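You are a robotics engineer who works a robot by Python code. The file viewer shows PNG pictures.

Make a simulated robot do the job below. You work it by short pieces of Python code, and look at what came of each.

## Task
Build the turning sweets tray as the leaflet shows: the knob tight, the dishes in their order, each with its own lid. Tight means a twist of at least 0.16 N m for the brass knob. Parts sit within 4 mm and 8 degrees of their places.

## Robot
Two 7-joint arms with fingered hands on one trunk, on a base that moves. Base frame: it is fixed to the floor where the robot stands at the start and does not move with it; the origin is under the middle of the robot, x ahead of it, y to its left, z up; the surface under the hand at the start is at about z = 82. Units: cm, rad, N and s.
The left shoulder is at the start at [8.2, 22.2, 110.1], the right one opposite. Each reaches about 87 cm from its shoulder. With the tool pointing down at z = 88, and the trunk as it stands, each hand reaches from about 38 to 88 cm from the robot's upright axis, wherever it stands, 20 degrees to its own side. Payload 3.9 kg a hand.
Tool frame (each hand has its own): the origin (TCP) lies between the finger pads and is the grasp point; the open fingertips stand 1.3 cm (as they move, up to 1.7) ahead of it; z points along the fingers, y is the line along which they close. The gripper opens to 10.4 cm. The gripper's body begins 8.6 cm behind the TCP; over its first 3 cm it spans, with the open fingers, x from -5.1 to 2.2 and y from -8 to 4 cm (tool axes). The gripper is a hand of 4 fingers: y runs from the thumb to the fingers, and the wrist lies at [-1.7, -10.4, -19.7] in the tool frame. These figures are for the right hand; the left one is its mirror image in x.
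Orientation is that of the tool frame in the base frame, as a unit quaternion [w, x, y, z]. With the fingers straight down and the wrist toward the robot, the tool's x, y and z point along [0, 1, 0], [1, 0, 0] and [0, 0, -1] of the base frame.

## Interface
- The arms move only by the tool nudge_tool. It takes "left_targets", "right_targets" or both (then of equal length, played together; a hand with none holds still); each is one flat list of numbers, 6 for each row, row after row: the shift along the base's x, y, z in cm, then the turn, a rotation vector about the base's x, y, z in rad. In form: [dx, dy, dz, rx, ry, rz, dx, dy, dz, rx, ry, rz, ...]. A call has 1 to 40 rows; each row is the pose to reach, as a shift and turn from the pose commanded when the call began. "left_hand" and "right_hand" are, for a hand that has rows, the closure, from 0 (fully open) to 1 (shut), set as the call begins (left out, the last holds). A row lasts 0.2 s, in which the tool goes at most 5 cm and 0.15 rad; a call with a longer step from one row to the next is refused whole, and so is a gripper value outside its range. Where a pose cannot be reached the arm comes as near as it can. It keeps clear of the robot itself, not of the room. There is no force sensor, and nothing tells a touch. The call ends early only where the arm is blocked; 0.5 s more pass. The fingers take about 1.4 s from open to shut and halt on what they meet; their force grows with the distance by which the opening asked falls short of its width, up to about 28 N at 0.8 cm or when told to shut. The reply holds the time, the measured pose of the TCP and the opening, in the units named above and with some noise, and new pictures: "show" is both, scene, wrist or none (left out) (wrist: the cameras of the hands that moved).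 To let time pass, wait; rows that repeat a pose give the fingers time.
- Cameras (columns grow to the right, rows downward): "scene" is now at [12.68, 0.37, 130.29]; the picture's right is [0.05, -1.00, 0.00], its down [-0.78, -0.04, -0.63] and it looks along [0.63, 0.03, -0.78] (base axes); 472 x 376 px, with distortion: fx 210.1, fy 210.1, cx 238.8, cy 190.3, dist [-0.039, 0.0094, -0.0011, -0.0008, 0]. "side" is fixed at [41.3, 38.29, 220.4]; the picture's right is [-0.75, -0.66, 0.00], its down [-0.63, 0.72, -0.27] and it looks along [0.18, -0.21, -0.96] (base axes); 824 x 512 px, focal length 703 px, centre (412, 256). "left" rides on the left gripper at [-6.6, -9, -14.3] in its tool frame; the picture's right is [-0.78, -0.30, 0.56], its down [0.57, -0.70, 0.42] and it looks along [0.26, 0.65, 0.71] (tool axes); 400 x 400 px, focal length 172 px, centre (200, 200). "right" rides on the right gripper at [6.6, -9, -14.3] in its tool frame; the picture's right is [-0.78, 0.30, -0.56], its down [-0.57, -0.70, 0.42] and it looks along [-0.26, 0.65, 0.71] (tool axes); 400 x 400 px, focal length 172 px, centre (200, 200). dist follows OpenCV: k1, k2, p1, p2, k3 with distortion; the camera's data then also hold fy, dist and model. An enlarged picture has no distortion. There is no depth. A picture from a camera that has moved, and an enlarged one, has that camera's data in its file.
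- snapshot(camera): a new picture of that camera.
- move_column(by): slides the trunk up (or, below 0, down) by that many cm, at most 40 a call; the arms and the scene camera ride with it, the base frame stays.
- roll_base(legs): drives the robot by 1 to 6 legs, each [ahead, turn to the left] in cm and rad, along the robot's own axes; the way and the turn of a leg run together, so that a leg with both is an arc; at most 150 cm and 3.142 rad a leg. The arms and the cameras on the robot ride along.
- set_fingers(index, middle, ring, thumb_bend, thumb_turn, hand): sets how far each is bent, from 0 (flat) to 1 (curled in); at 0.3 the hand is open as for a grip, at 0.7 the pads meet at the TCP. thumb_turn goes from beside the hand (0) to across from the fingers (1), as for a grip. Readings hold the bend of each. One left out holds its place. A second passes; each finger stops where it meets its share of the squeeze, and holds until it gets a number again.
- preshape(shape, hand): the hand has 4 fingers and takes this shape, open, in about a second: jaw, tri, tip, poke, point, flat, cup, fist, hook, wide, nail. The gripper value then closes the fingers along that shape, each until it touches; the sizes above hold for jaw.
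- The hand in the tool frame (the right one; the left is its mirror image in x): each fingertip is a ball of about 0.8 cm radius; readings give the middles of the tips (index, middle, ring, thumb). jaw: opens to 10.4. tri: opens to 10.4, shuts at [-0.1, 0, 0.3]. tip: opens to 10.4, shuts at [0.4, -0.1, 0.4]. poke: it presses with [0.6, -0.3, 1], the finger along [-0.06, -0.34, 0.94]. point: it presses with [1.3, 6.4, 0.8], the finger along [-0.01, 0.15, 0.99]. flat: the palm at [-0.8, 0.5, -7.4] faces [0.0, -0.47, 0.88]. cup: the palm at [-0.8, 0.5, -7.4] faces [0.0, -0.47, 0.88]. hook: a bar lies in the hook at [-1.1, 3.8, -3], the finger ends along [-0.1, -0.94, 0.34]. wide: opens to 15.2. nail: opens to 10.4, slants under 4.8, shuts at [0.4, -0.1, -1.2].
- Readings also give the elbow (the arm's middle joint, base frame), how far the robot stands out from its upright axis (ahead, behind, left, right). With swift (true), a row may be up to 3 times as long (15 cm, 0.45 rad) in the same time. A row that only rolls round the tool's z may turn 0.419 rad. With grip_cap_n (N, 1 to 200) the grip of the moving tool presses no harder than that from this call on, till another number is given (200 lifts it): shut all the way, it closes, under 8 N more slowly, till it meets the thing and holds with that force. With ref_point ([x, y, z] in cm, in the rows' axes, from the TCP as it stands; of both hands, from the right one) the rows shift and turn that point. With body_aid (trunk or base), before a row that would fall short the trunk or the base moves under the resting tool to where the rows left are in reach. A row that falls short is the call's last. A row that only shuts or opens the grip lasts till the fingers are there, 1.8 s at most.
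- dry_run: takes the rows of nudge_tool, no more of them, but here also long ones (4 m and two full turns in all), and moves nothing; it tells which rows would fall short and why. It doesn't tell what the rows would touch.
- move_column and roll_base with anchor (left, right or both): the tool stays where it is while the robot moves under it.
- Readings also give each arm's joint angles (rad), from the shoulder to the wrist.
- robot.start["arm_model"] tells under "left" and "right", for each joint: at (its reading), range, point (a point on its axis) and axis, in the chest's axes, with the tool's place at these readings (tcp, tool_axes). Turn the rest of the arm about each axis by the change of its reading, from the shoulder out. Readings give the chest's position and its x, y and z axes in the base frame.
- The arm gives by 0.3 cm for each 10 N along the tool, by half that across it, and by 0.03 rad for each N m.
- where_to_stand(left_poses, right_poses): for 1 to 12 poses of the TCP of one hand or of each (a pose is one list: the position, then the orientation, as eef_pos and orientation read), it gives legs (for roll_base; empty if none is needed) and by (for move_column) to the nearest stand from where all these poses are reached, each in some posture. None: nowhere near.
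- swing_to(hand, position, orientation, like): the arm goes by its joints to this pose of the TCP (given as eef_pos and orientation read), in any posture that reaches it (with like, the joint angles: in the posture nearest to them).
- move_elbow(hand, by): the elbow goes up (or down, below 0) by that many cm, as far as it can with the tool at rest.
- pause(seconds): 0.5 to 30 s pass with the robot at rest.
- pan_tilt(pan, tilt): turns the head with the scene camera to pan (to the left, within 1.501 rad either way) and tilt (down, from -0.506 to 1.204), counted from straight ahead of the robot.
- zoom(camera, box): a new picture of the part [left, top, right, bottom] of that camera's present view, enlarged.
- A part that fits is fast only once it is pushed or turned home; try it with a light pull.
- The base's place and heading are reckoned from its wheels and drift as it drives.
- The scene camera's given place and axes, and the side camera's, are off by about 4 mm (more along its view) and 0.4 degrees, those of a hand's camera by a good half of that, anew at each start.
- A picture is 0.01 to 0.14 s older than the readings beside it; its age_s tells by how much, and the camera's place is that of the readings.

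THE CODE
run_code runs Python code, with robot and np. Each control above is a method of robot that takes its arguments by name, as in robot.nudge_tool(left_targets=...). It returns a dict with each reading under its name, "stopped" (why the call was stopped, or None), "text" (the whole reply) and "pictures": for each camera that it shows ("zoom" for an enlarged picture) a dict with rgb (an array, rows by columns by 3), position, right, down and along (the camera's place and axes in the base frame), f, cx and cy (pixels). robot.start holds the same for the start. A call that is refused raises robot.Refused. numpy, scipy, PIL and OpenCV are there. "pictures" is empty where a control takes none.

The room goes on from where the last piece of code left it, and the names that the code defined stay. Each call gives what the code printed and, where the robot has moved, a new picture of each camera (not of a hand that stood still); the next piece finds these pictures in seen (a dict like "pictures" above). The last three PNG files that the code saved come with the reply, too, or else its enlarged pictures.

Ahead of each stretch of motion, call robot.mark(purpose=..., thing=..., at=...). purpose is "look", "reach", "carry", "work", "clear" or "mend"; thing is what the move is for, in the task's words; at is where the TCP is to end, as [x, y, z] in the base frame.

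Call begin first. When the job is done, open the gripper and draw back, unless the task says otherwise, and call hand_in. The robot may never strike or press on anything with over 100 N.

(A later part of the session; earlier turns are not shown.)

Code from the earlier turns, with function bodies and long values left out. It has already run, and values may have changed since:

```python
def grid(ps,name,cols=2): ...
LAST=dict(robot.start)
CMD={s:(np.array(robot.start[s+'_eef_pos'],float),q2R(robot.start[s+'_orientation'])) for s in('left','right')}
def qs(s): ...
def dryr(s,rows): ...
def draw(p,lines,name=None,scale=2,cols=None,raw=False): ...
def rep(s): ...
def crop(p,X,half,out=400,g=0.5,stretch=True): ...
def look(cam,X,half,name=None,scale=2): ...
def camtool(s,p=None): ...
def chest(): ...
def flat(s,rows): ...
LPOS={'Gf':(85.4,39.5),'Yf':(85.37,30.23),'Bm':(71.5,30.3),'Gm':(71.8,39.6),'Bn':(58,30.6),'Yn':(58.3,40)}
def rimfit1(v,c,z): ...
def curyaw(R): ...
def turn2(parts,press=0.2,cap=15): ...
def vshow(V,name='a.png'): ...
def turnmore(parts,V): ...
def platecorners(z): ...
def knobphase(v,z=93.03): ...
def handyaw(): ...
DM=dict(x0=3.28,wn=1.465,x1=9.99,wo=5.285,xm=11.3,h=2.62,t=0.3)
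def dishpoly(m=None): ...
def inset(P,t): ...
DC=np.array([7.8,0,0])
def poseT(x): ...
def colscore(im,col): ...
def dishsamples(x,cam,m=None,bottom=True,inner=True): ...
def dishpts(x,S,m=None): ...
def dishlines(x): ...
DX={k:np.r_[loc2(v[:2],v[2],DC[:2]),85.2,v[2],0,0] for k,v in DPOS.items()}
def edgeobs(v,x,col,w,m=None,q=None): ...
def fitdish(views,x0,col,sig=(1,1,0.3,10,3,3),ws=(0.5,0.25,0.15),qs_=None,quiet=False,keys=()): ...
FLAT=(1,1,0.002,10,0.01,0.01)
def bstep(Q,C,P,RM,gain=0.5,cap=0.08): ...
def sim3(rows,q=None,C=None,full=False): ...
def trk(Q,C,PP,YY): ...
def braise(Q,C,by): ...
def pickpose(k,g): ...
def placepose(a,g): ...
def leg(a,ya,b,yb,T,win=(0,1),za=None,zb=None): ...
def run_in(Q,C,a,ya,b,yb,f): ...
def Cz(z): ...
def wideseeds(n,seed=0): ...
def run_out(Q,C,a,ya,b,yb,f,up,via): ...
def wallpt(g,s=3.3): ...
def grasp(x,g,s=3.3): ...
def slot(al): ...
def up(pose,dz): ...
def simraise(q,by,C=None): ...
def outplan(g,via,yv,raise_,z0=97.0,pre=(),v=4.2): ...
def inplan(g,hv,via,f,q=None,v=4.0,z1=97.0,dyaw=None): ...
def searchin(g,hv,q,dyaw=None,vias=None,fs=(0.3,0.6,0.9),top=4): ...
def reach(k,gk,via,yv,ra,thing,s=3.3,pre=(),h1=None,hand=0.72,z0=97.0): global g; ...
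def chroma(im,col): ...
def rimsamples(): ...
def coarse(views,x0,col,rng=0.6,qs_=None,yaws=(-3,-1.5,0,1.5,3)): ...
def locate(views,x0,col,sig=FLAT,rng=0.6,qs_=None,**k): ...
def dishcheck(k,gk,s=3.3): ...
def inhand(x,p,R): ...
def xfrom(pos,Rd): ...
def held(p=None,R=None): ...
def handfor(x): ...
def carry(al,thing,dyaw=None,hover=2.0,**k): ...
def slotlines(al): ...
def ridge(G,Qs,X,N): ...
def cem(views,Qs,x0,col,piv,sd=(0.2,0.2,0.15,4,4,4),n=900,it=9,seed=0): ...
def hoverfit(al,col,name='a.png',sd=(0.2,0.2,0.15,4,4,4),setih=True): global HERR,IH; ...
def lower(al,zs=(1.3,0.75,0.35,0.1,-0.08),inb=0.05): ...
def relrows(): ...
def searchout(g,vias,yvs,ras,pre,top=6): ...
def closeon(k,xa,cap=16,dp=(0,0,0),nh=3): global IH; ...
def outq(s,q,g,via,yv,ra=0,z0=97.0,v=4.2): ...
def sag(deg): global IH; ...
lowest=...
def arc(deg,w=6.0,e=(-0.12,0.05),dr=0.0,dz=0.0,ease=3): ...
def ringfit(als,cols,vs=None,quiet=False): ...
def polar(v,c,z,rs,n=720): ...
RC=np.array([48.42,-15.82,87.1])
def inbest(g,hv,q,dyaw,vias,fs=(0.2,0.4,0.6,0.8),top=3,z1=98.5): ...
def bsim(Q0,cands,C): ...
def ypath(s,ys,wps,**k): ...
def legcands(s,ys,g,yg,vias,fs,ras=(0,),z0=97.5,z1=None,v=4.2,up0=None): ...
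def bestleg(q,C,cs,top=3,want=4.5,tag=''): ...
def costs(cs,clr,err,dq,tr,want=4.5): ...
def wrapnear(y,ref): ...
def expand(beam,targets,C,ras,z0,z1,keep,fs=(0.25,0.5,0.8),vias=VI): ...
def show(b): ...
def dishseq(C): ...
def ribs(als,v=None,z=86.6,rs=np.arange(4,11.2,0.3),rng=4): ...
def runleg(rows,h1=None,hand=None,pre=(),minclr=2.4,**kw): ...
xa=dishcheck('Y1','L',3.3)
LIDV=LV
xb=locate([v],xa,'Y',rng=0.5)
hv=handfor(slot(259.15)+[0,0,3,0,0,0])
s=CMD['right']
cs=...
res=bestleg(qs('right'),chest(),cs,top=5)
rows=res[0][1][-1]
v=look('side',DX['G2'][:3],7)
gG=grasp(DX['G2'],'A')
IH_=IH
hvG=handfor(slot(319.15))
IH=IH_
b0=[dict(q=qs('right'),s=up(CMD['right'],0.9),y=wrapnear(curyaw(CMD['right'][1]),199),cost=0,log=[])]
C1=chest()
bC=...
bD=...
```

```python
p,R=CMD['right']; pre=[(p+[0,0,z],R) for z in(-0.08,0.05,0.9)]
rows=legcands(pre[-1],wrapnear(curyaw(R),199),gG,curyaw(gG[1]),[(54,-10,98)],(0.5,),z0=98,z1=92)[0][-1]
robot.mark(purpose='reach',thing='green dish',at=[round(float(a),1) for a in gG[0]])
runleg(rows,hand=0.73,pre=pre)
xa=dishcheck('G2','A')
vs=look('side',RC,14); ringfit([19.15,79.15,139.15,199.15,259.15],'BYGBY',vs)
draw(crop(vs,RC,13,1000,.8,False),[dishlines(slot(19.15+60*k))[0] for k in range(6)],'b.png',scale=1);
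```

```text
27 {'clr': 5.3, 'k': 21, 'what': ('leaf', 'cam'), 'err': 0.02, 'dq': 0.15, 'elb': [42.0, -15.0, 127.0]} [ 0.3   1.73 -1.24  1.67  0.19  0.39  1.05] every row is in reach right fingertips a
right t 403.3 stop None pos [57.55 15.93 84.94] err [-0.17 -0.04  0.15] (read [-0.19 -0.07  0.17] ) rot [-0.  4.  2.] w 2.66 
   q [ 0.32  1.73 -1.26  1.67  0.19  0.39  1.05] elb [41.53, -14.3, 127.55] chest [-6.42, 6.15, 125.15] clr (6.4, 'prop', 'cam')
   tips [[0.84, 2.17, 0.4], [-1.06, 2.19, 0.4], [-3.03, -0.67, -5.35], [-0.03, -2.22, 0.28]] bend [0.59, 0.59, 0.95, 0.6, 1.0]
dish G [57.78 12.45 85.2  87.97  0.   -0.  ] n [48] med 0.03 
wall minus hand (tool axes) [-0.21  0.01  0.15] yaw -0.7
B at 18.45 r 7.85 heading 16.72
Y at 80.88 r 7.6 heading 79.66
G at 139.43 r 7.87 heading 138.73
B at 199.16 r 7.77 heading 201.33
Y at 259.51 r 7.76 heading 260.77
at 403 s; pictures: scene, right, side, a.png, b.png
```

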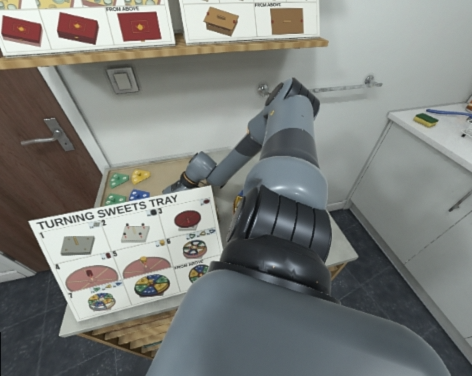

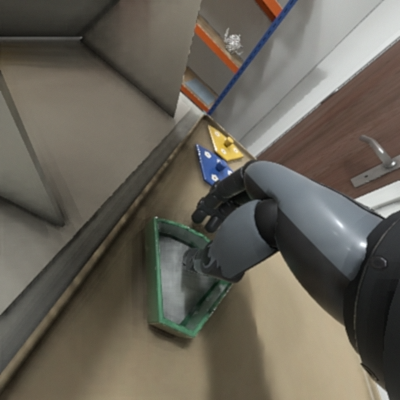

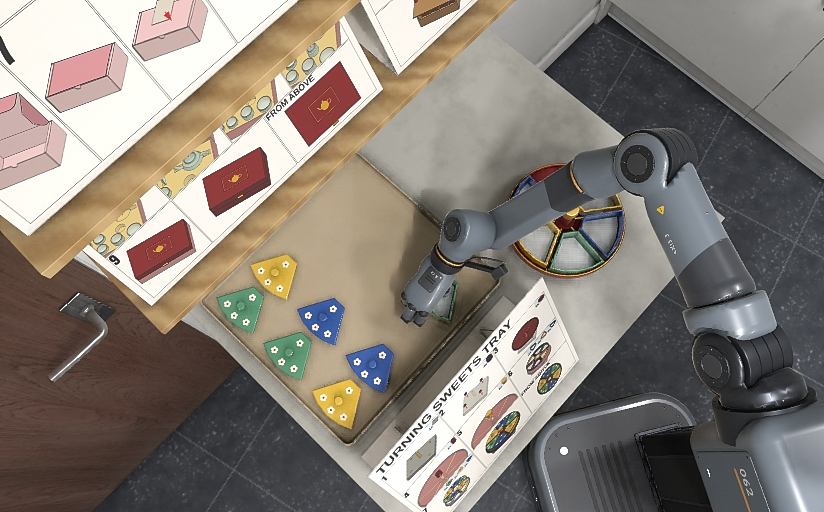

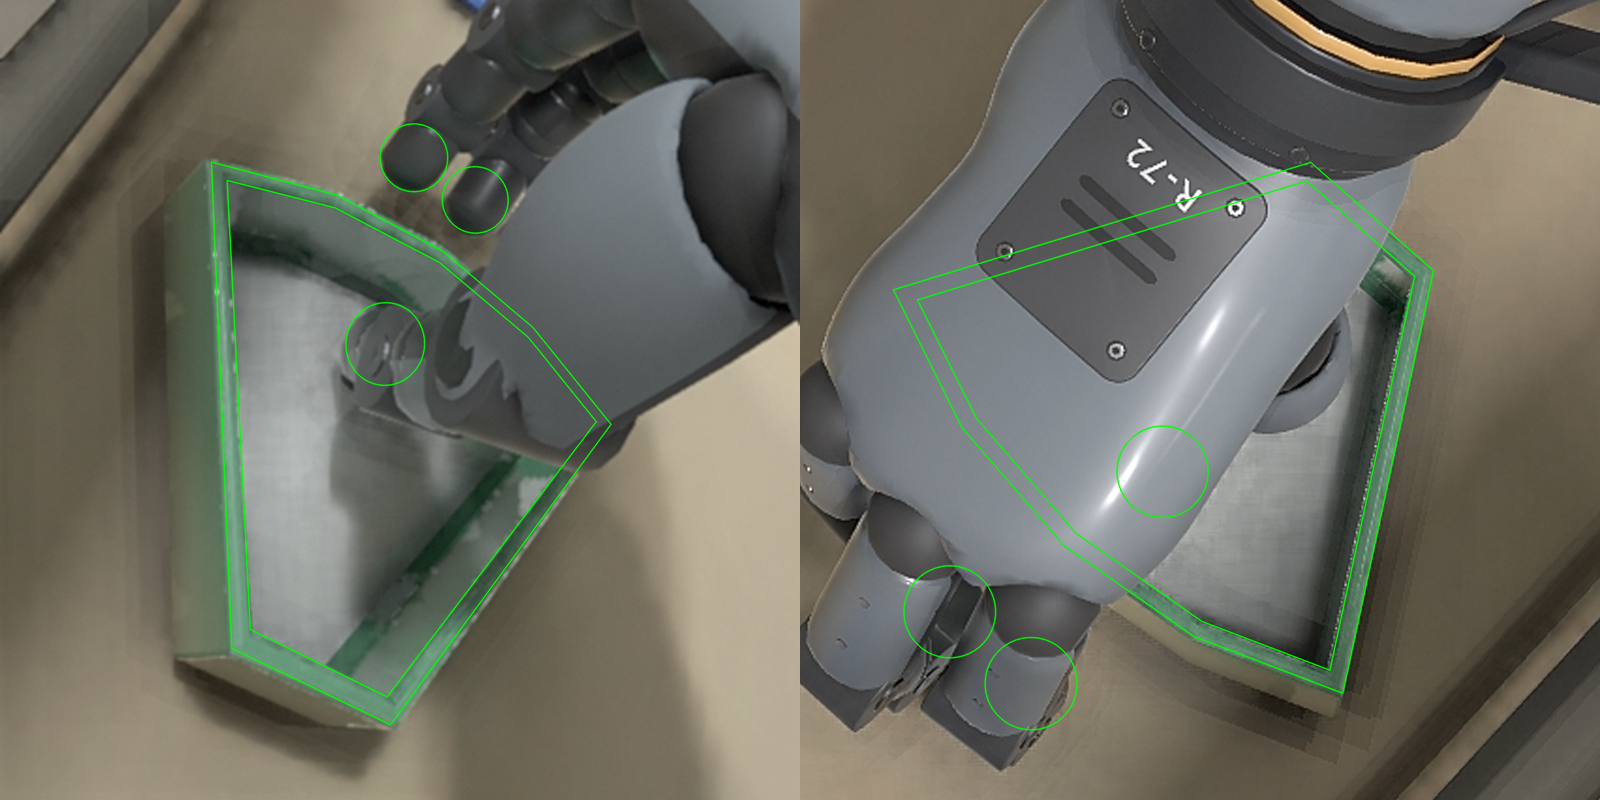

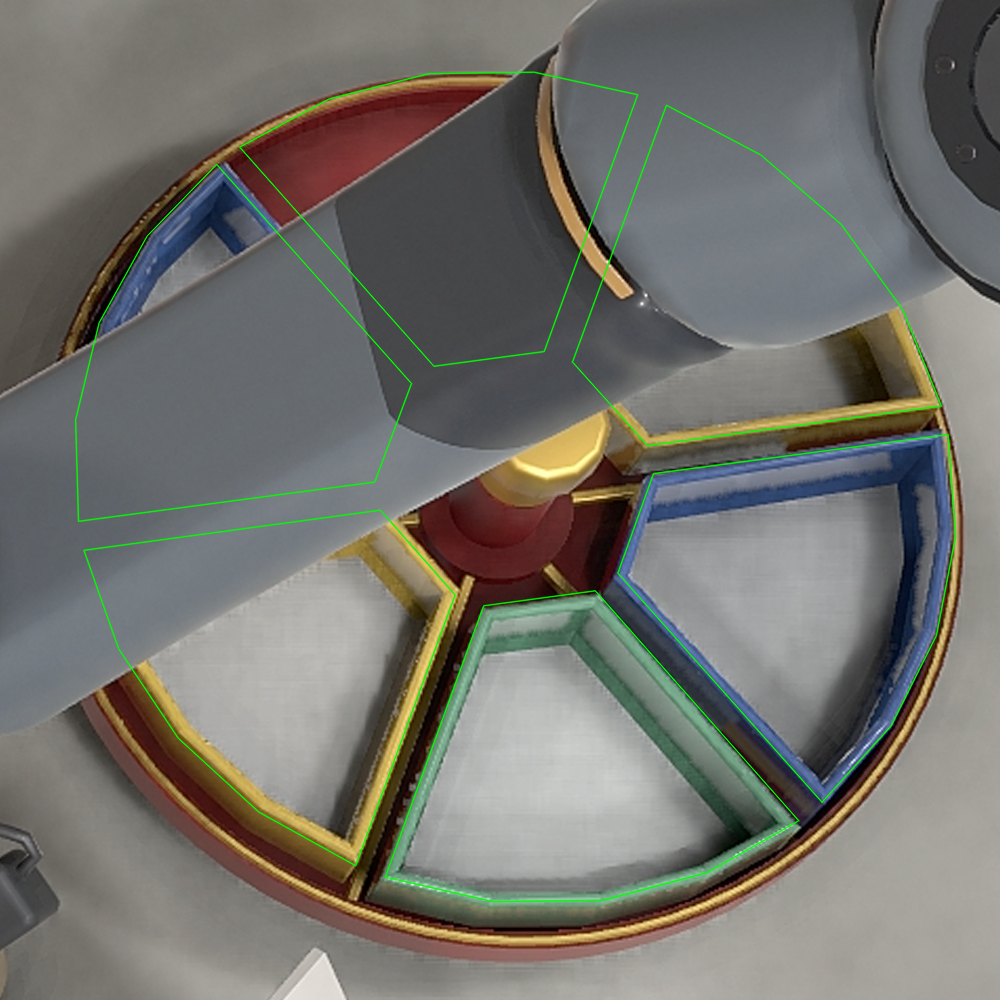

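```python
v,xb=closeon('G2',xa,cap=22,nh=2)
sag(-6); hv=handfor(slot(319.15)+[0,0,3.3,0,0,0]); s=CMD['right']; ys=curyaw(s[1]); 
cs=sum([legcands(s,ys,hv,wrapnear(curyaw(hv[1]),yy),[(60,-1,98),(62,-4,98),(64,0,98),(66,-8,98)],(0.1,0.3,0.5,0.7),z0=92,z1=98) for yy in (319,-41)],[])
res=bestleg(qs('right'),chest(),cs,top=5); rows=res[0][1][-1]; print(lowest(rows)); print(dryr('right',rows[:40])[:300])
```

```text
right t 405.0 stop None pos [57.53 15.93 84.92] err [-0.19 -0.04  0.13] (read [-0.21 -0.06  0.16] ) rot [-1.  3.  2.] w 0.07 
   q [ 0.31  1.73 -1.26  1.67  0.19  0.39  1.05] elb [41.53, -14.3, 127.55] chest [-6.41, 6.16, 125.15] clr (6.3, 'prop', 'cam')
   tips [[0.63, 0.73, 0.4], [-1.08, 0.62, 0.35], [-2.96, -0.69, -5.75], [0.05, -0.67, 0.29]] bend [0.7, 0.71, 0.98, 0.7, 1.0]
dish G [57.61 12.6  85.2  85.11 -0.   -0.  ] n [39] med 0.017 
moved by [-0.17  0.15  0.   -2.87] in hand [-0.16 -3.29 -0.57]
 ((60, -1, 98), 0.3, 0) n 39 clr 5.4 err 0.02 dq 0.16 cost 2.4 [ 0.33  2.34 -1.6   1.88 -2.1   0.36 -1.09] [ 33. -17. 143.]
 ((62, -4, 98), 0.3, 0) n 39 clr 5.5 err 0.02 dq 0.17 cost 2.4 [ 0.37  2.34 -1.63  1.88 -2.1   0.36 -1.11] [ 33. -17. 143.]
 ((60, -1, 98), 0.5, 0) n 39 clr 5.4 err 0.02 dq 0.17 cost 2.4 [ 0.42  2.35 -1.66  1.88 -2.09  0.38 -1.14] [ 33. -17. 142.]
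 ((62, -4, 98), 0.5, 0) n 39 clr 5.5 err 0.02 dq 0.18 cost 2.4 [ 0.42  2.35 -1.67  1.88 -2.09  0.38 -1.14] [ 33. -17. 142.]
 ((64, 0, 98), 0.3, 0) n 39 clr 5.5 err 0.02 dq 0.21 cost 2.4 [ 0.42  2.35 -1.67  1.88 -2.09  0.38 -1.14] [ 33. -17. 142.]
[(25.5, 82.8), (25.5, 85.1), (25.2, 88.1), (24.1, 89.5), (22.9, 90.1), (22.0, 90.7), (21.3, 91.4), (20.4, 92.0), (18.8, 92.6), (17.2, 93.3), (15.8, 93.9), (14.8, 94.5), (14.2, 94.8), (13.9, 94.9), (13.8, 94.9), (13.7, 94.9), (13.8, 94.9), (13.4, 94.9), (13.1, 94.9), (12.5, 94.9), (11.8, 94.9), (11.0, 94.9), (9.8, 94.9), (8.7, 94.9), (7.4, 95.0), (5.9, 95.0), (4.6, 95.1), (3.8, 95.2), (3.8, 95.2), (4.5, 95.3), (4.0, 95.4), (3.7, 95.5), (2.7, 95.6), (2.8, 95.6), (3.2, 94.9), (3.3, 93.2), (3.3, 91.4), (3.3, 90.2), (3.3, 89.6)]
right hand would fall short: row 28, 29, 30, 31, 32, 33, 34, 35, 36, 37, 38, 39 (row 28: joint 2, 5 at its end (1 is at the shoulder); short by 0.2 cm and 1.501 rad; another posture of the arm reaches the last pose; with body_aid the robot looks for a place from which the rows are in reach)
right fi
at 405 s; pictures: scene, right, side, a.png
```

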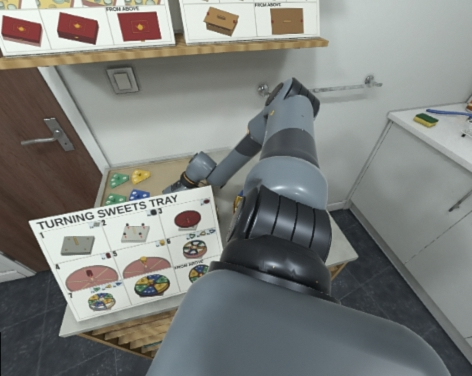

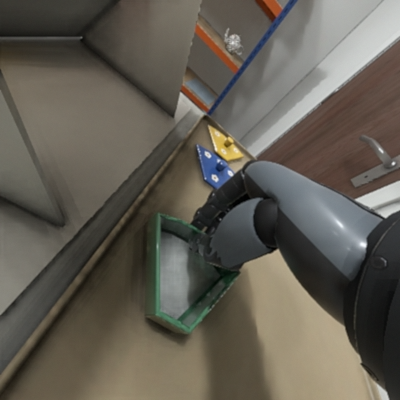

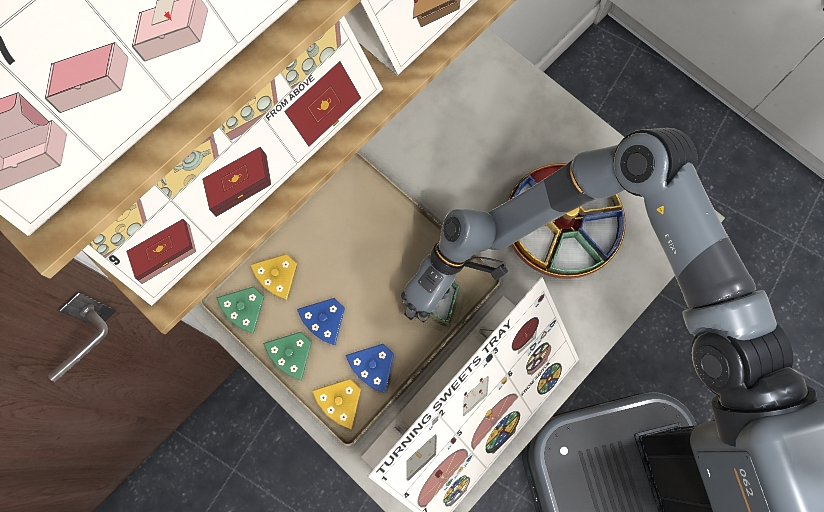

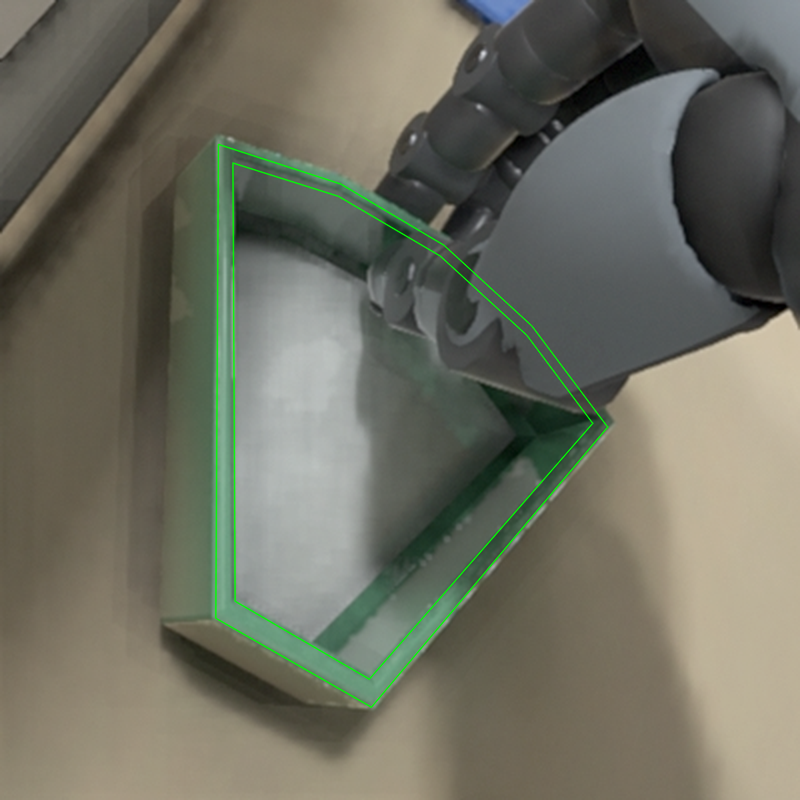

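```python
F=np.array(flat('right',rows)).reshape(-1,6); print(F[24:31].round(2))
flat0=flat
def flat(s,rows):
    F=np.array(flat0(s,rows),float).reshape(-1,6); prev=np.zeros(3)
    for r in F:
        a=np.linalg.norm(r[3:])
        if a>1e-6:
            alt=r[3:]*(1-2*np.pi/a)
            if np.linalg.norm(alt-prev)<np.linalg.norm(r[3:]-prev): r[3:]=alt
        prev=r[3:].copy()
    return [float(round(a,5)) for a in F.ravel()]
print(np.array(flat('right',rows)).reshape(-1,6)[24:31].round(2)); print(dryr('right',rows)[:400])
```

```text
[[  0.57 -29.36  13.21   0.01  -0.02   2.85]
 [  0.43 -30.35  13.21   0.02  -0.04   2.98]
 [  0.3  -31.34  13.21   0.02  -0.05   3.11]
 [  0.17 -32.33  13.21  -0.03   0.06  -3.04]
 [  0.03 -33.31  13.21  -0.03   0.08  -2.91]
 [ -0.1  -34.3   13.21  -0.04   0.09  -2.78]
 [ -0.24 -35.29  13.21  -0.04   0.09  -2.65]]
[[  0.57 -29.36  13.21   0.01  -0.02   2.85]
 [  0.43 -30.35  13.21   0.02  -0.04   2.98]
 [  0.3  -31.34  13.21   0.02  -0.05   3.11]
 [  0.17 -32.33  13.21   0.03  -0.07   3.24]
 [  0.03 -33.31  13.21   0.04  -0.09   3.37]
 [ -0.1  -34.3   13.21   0.05  -0.11   3.5 ]
 [ -0.24 -35.29  13.21   0.06  -0.13   3.63]]
every row is in reach
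right fingertips at the last pose, as now bent (base frame): [[57.7, -22.5, 91.5], [56.6, -23.8, 91.6], [54.5, -24.6, 97.7], [56.2, -22.2, 91.7]]
at 405 s; pictures: scene, side
```

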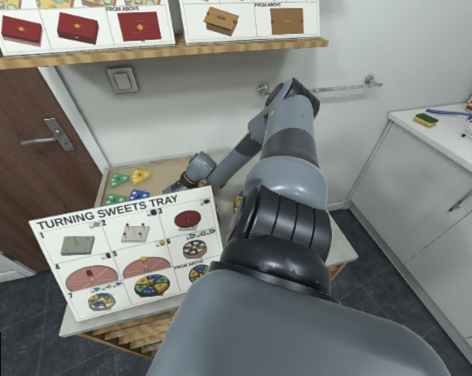

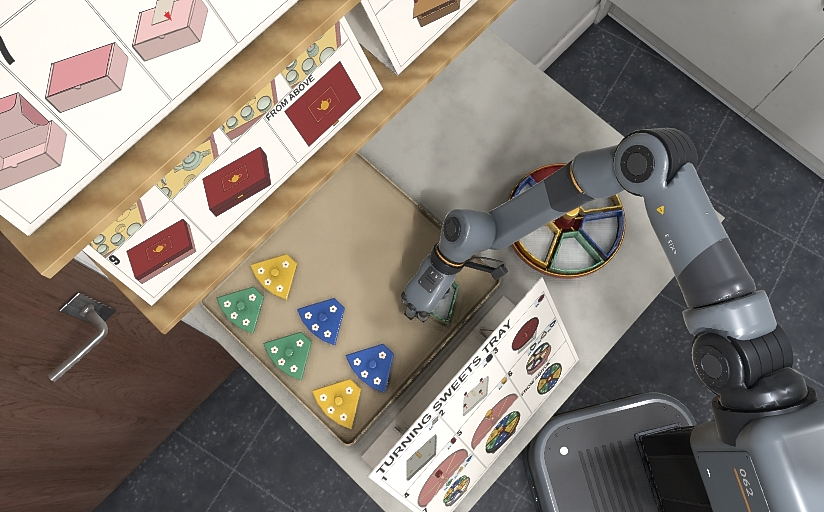

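```python
robot.mark(purpose='carry',thing='green dish',at=[round(float(a),1) for a in hv[0]-[0,0,3.3]])
runleg(rows)
x=hoverfit(319.15,'G',sd=(0.2,0.2,0.15,4,4,4))
```

```text
39 {'clr': 5.4, 'k': 2, 'what': ('leaf', 'cam'), 'err': 0.03, 'dq': 0.16, 'elb': [33.0, -17.0, 143.0]} [ 0.33  2.34 -1.59  1.88 -2.1   0.36 -1.09] every row is in reach right fingertips a
right t 414.0 stop None pos [ 57.09 -22.79  91.8 ] err [ 0.    0.03 -0.12] (read [-0.15  0.11 -0.03] ) rot [-6. -2.  2.] w 0.0 
   q [ 0.51  2.36 -1.73  1.89 -2.1   0.41 -1.17] elb [32.08, -17.9, 141.68] chest [-6.42, 6.14, 124.83] clr (15.5, 'leaf', 'cam')
   tips [[0.75, 0.61, 0.41], [-1.08, 0.62, 0.35], [-2.95, -0.51, -6.4], [-0.2, -0.7, 0.21]] bend [0.7, 0.71, 1.0, 0.7, 1.0]
coarse [ 54.37 -20.78  92.49 -41.79   0.69   4.67] 124.8
dish G [ 54.33 -20.83  92.47 -40.72  -0.53   2.5 ] n [50, 36] med 0.021 
predicted [ 54.28 -20.91  92.08 -40.73  -0.34  -0.08] slot [ 54.32 -20.92  88.92 319.15   0.     0.  ] hand vs cmd [-0.04  0.02 -0.13]
at 414 s; pictures: scene, right, side, a.png
```

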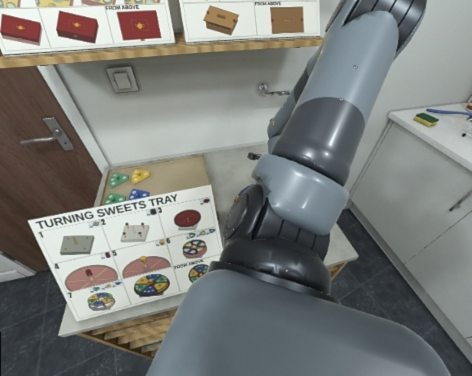

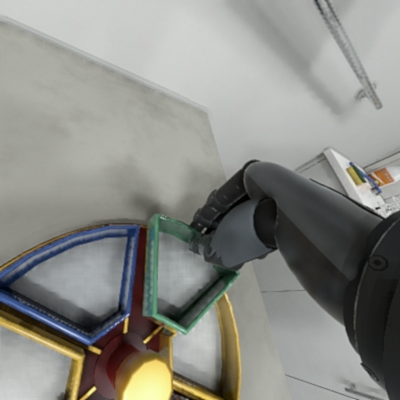

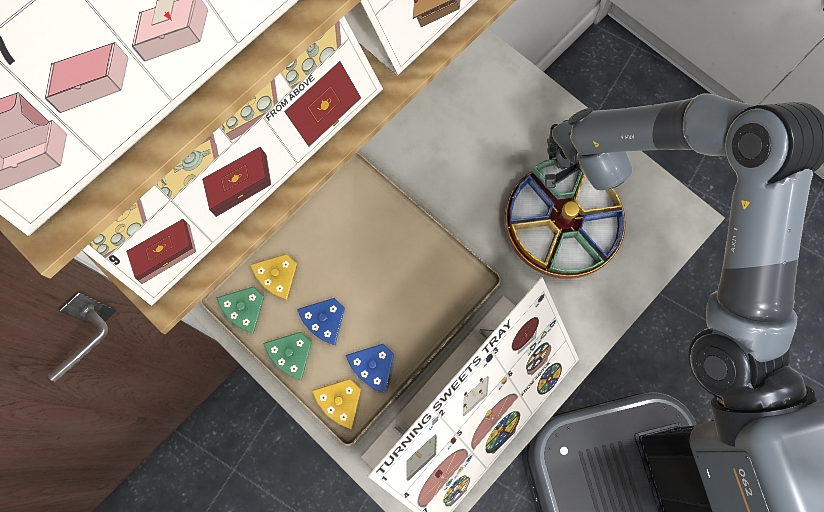

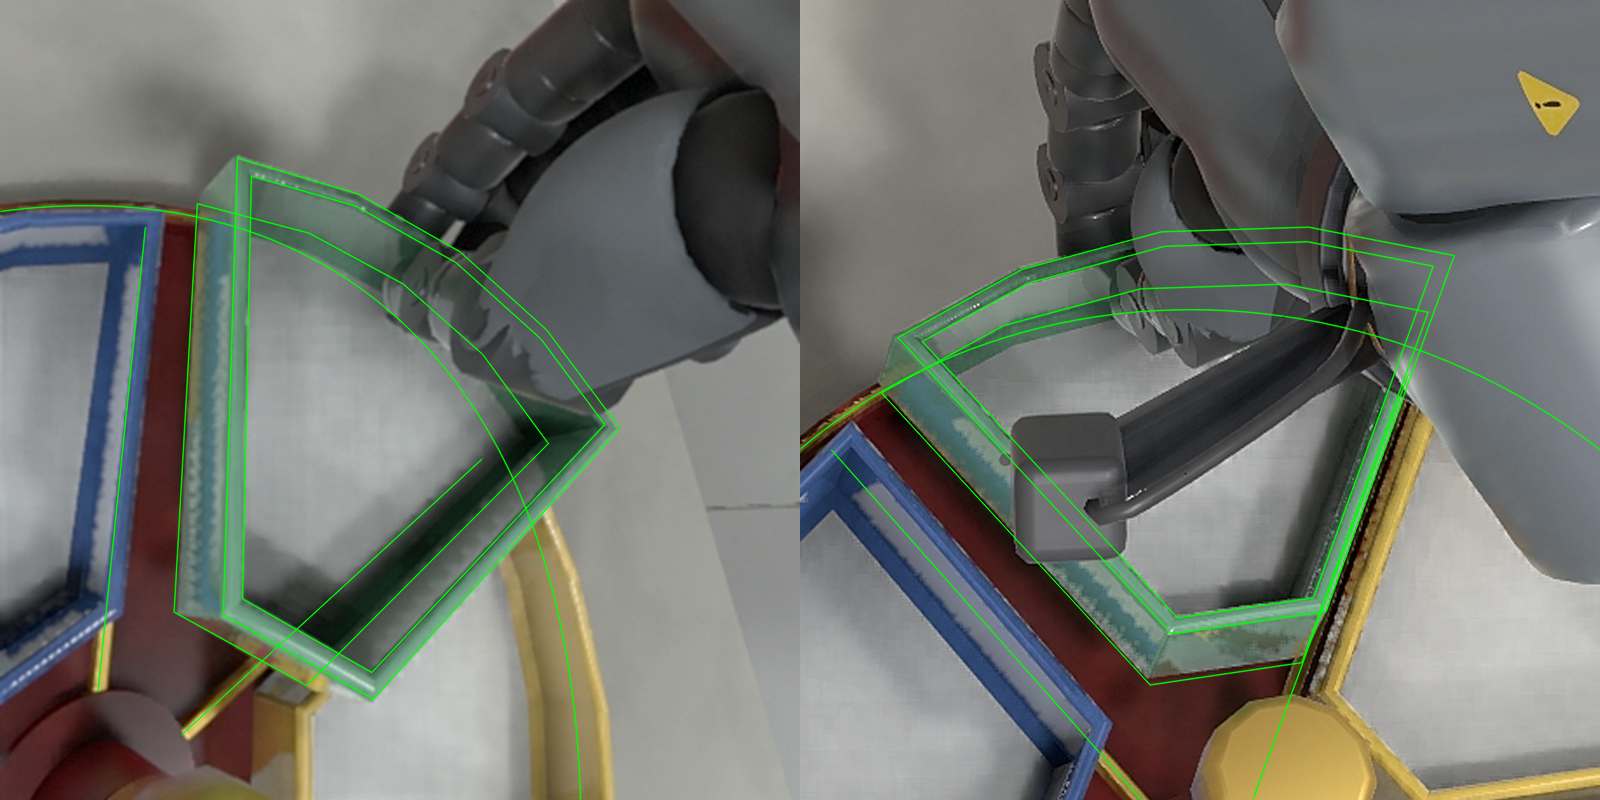

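```python
lower(319.15,zs=(2.8,1.9,1.25,1.0),inb=0.03)
x=hoverfit(319.15,'G',sd=(0.15,0.15,0.12,2.5,2.5,2.5))
p,R=handfor(slot(319.15)); W=p+HERR+R.apply(np.array(LAST['right_fingertips'])[[0,1,3]]); print(W,np.hypot(*(W[:,:2]-RC[:2]).T))
```

```text
right t 415.3 stop None pos [ 57.13 -22.85  89.5 ] err [0.05 0.05 0.02] (read [-0.08 -0.02 -0.08] ) rot [-1.  3.  3.] w 0.0 
   q [ 0.59  2.29 -1.81  1.89 -2.34  0.44 -0.93] elb [32.93, -18.54, 140.18] chest [-6.42, 6.14, 124.83] clr (15.8, 'leaf', 'cam')
   tips [[0.75, 0.61, 0.41], [-1.08, 0.62, 0.35], [-2.95, -0.51, -6.4], [-0.2, -0.7, 0.21]] bend [0.7, 0.71, 1.0, 0.7, 1.0]
no rim fix too many indices for array: array is 1-dimensional, but 2 were indexed
coarse [ 54.33 -20.76  90.11 -41.74   1.71   0.5 ] 128.4
dish G [ 54.33 -20.85  90.14 -40.44   0.6   -0.15] n [49, 38] med 0.024 
predicted [ 54.34 -20.86  89.94 -40.66  -0.05   0.17] slot [ 54.32 -20.92  88.92 319.15   0.     0.  ] hand vs cmd [0.05 0.05 0.02]
[[ 58.06 -22.72  87.91]
 [ 56.94 -24.17  87.93]
 [ 56.43 -22.67  88.07]] [11.85 11.93 10.54]
at 415 s; pictures: scene, right, side, a.png
```

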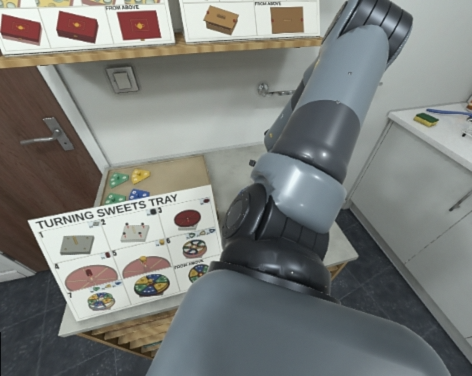

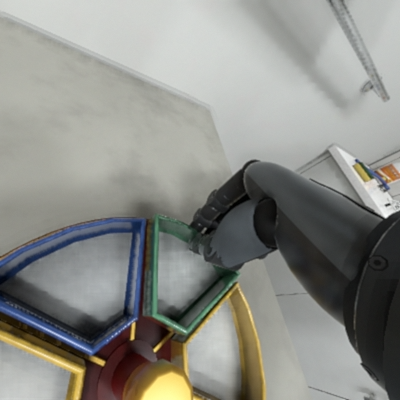

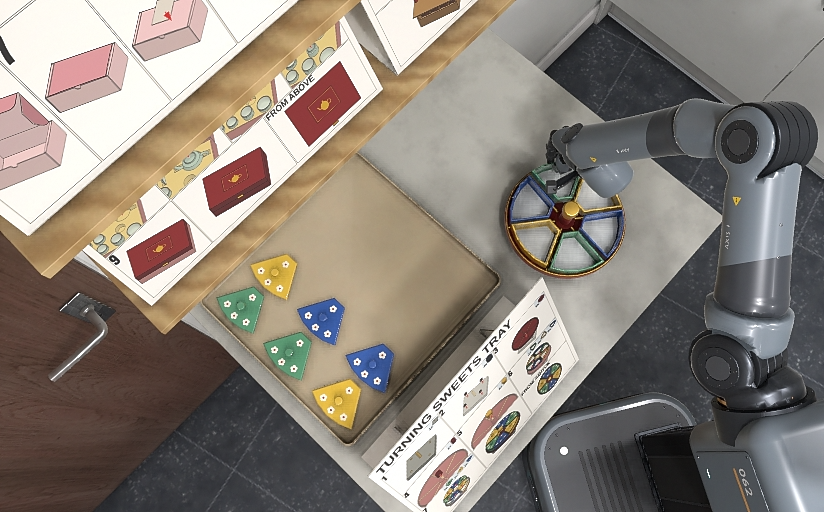

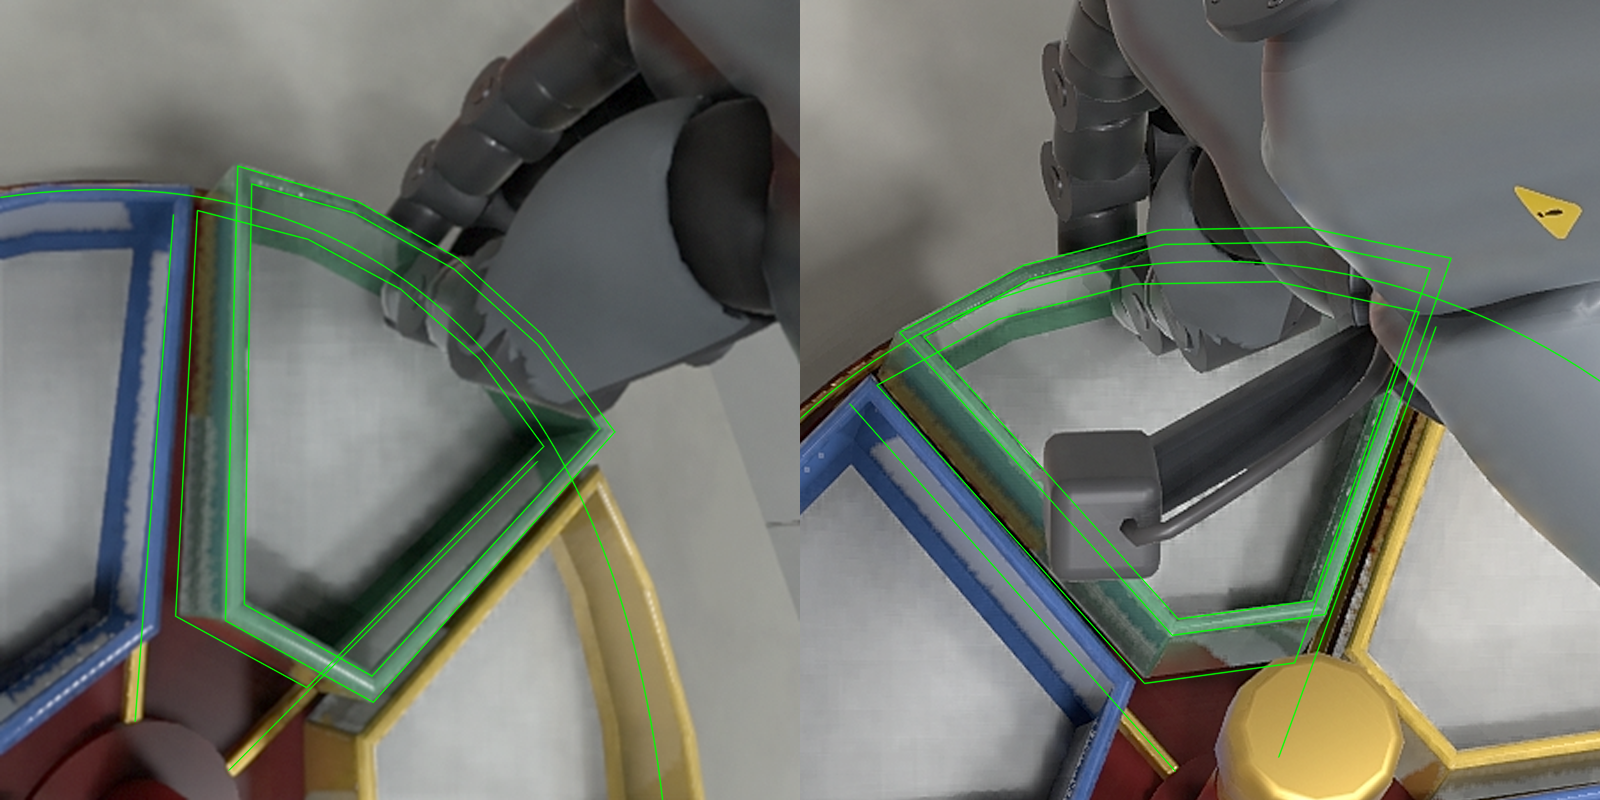

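```python
lower(319.15,zs=(0.8,0.45,0.22,0.1),inb=0.03)
x=hoverfit(319.15,'G',sd=(0.15,0.15,0.1,2,2,2),setih=False)
grid([LIDV[k][i] for i in(0,1) for k in LIDV],'b.png',3)
```

```text
right t 416.5 stop None pos [ 57.08 -23.04  88.45] err [ 0.05 -0.07  0.07] (read [-0.06  0.03  0.14] ) rot [-1.  2.  1.] w 0.0 
   q [ 0.6   2.26 -1.82  1.88 -2.37  0.47 -0.89] elb [33.41, -18.27, 139.6] chest [-6.42, 6.14, 124.83] clr (15.9, 'leaf', 'cam')
   tips [[0.77, 0.59, 0.37], [-1.08, 0.62, 0.35], [-2.95, -0.51, -6.4], [-0.2, -0.7, 0.21]] bend [0.71, 0.71, 1.0, 0.7, 1.0]
no rim fix too many indices for array: array is 1-dimensional, but 2 were indexed
coarse [ 54.29 -20.93  89.11 -40.69   0.36   0.12] 124.8
dish G [ 54.22 -20.95  89.15 -40.15   0.07  -1.19] n [46, 26] med 0.017 
predicted [ 54.35 -20.97  89.09 -40.81  -0.07   0.1 ] slot [ 54.32 -20.92  88.92 319.15   0.     0.  ] hand vs cmd [ 0.05 -0.07  0.07]
at 417 s; pictures: scene, right, side, a.png
```

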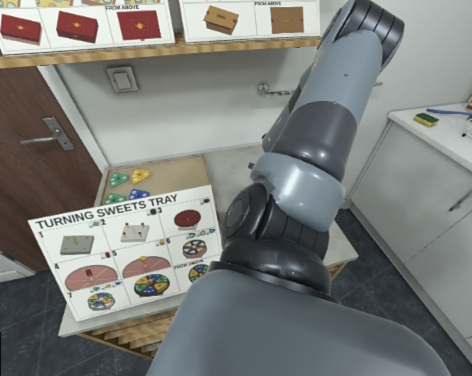

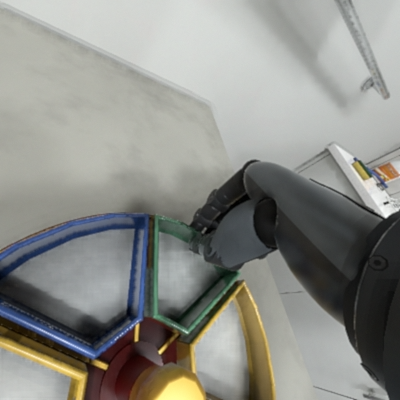

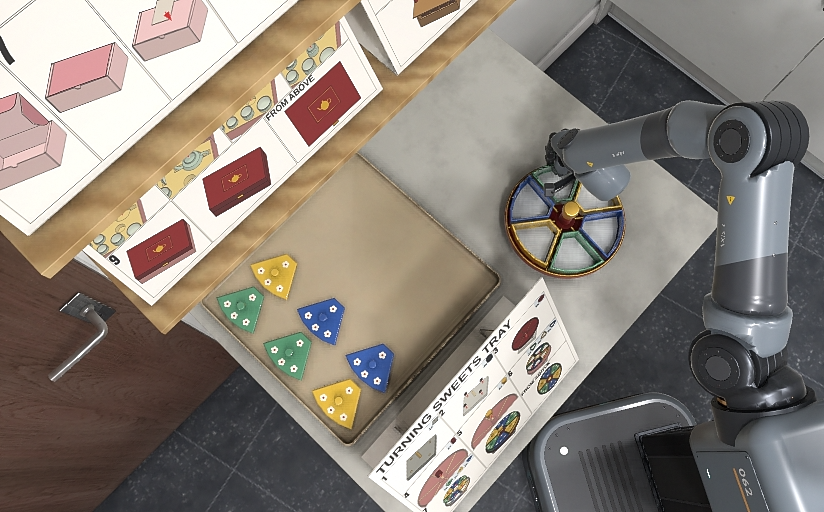

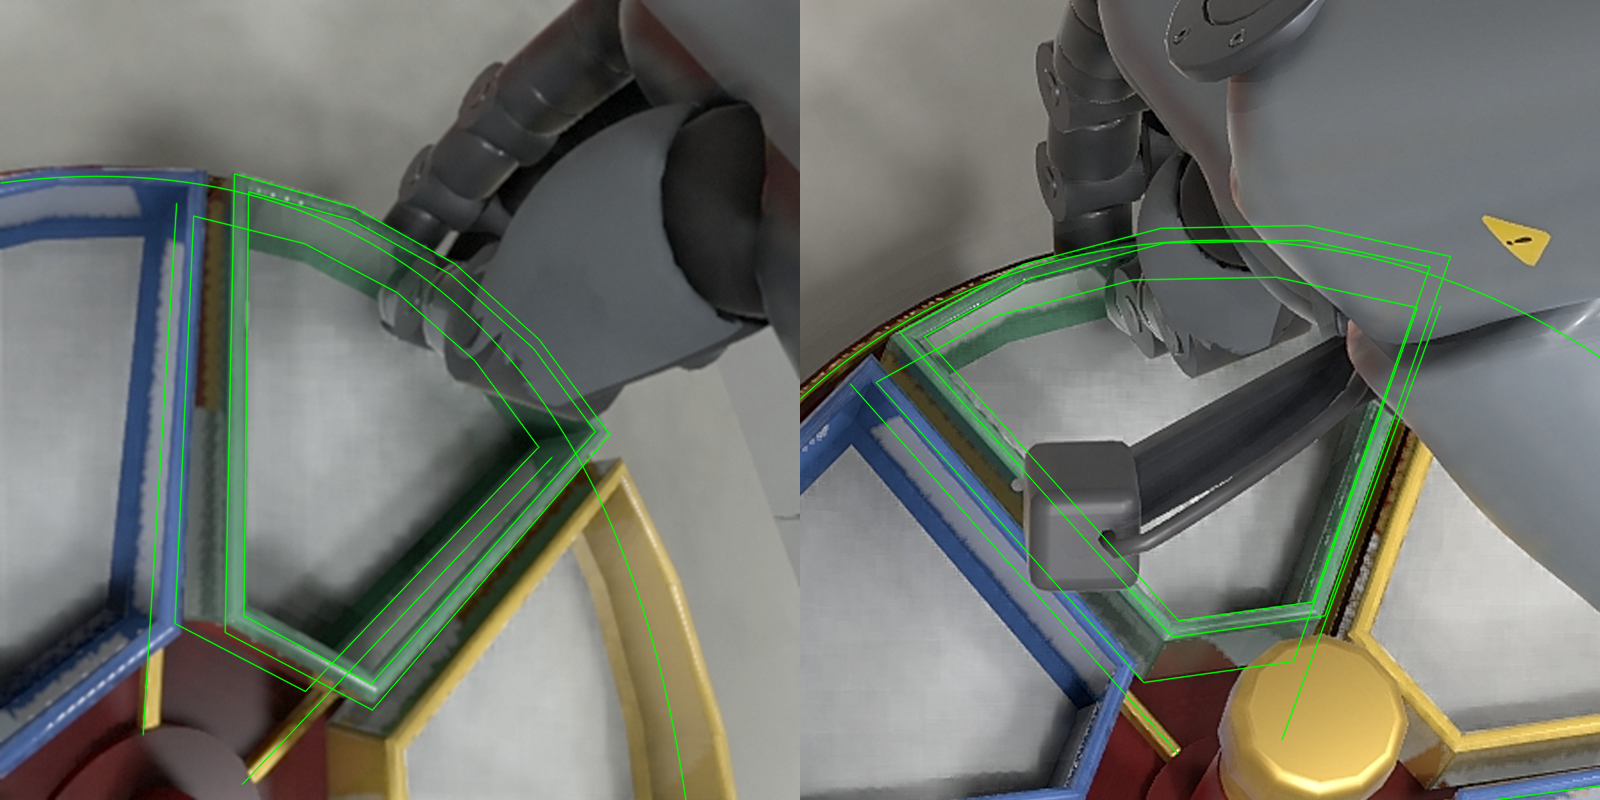

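```python
grid([LIDV[k][0] for k in LIDV],'l1.png',3)
LS={k:look('side',np.r_[LPOS[k],83.3],7.0) for k in LPOS}
grid([crop(LS[k],np.r_[LPOS[k],83.3],6.5,600,.8,False) for k in LPOS],'l2.png',3)
print(DM,DC)
```

```text
{'x0': 3.28, 'wn': 1.45, 'x1': 9.97, 'wo': 5.3, 'xm': 11.32, 'h': 2.62, 't': 0.3} [7.8 0.  0. ]
at 417 s; pictures: l1.png, l2.png
```

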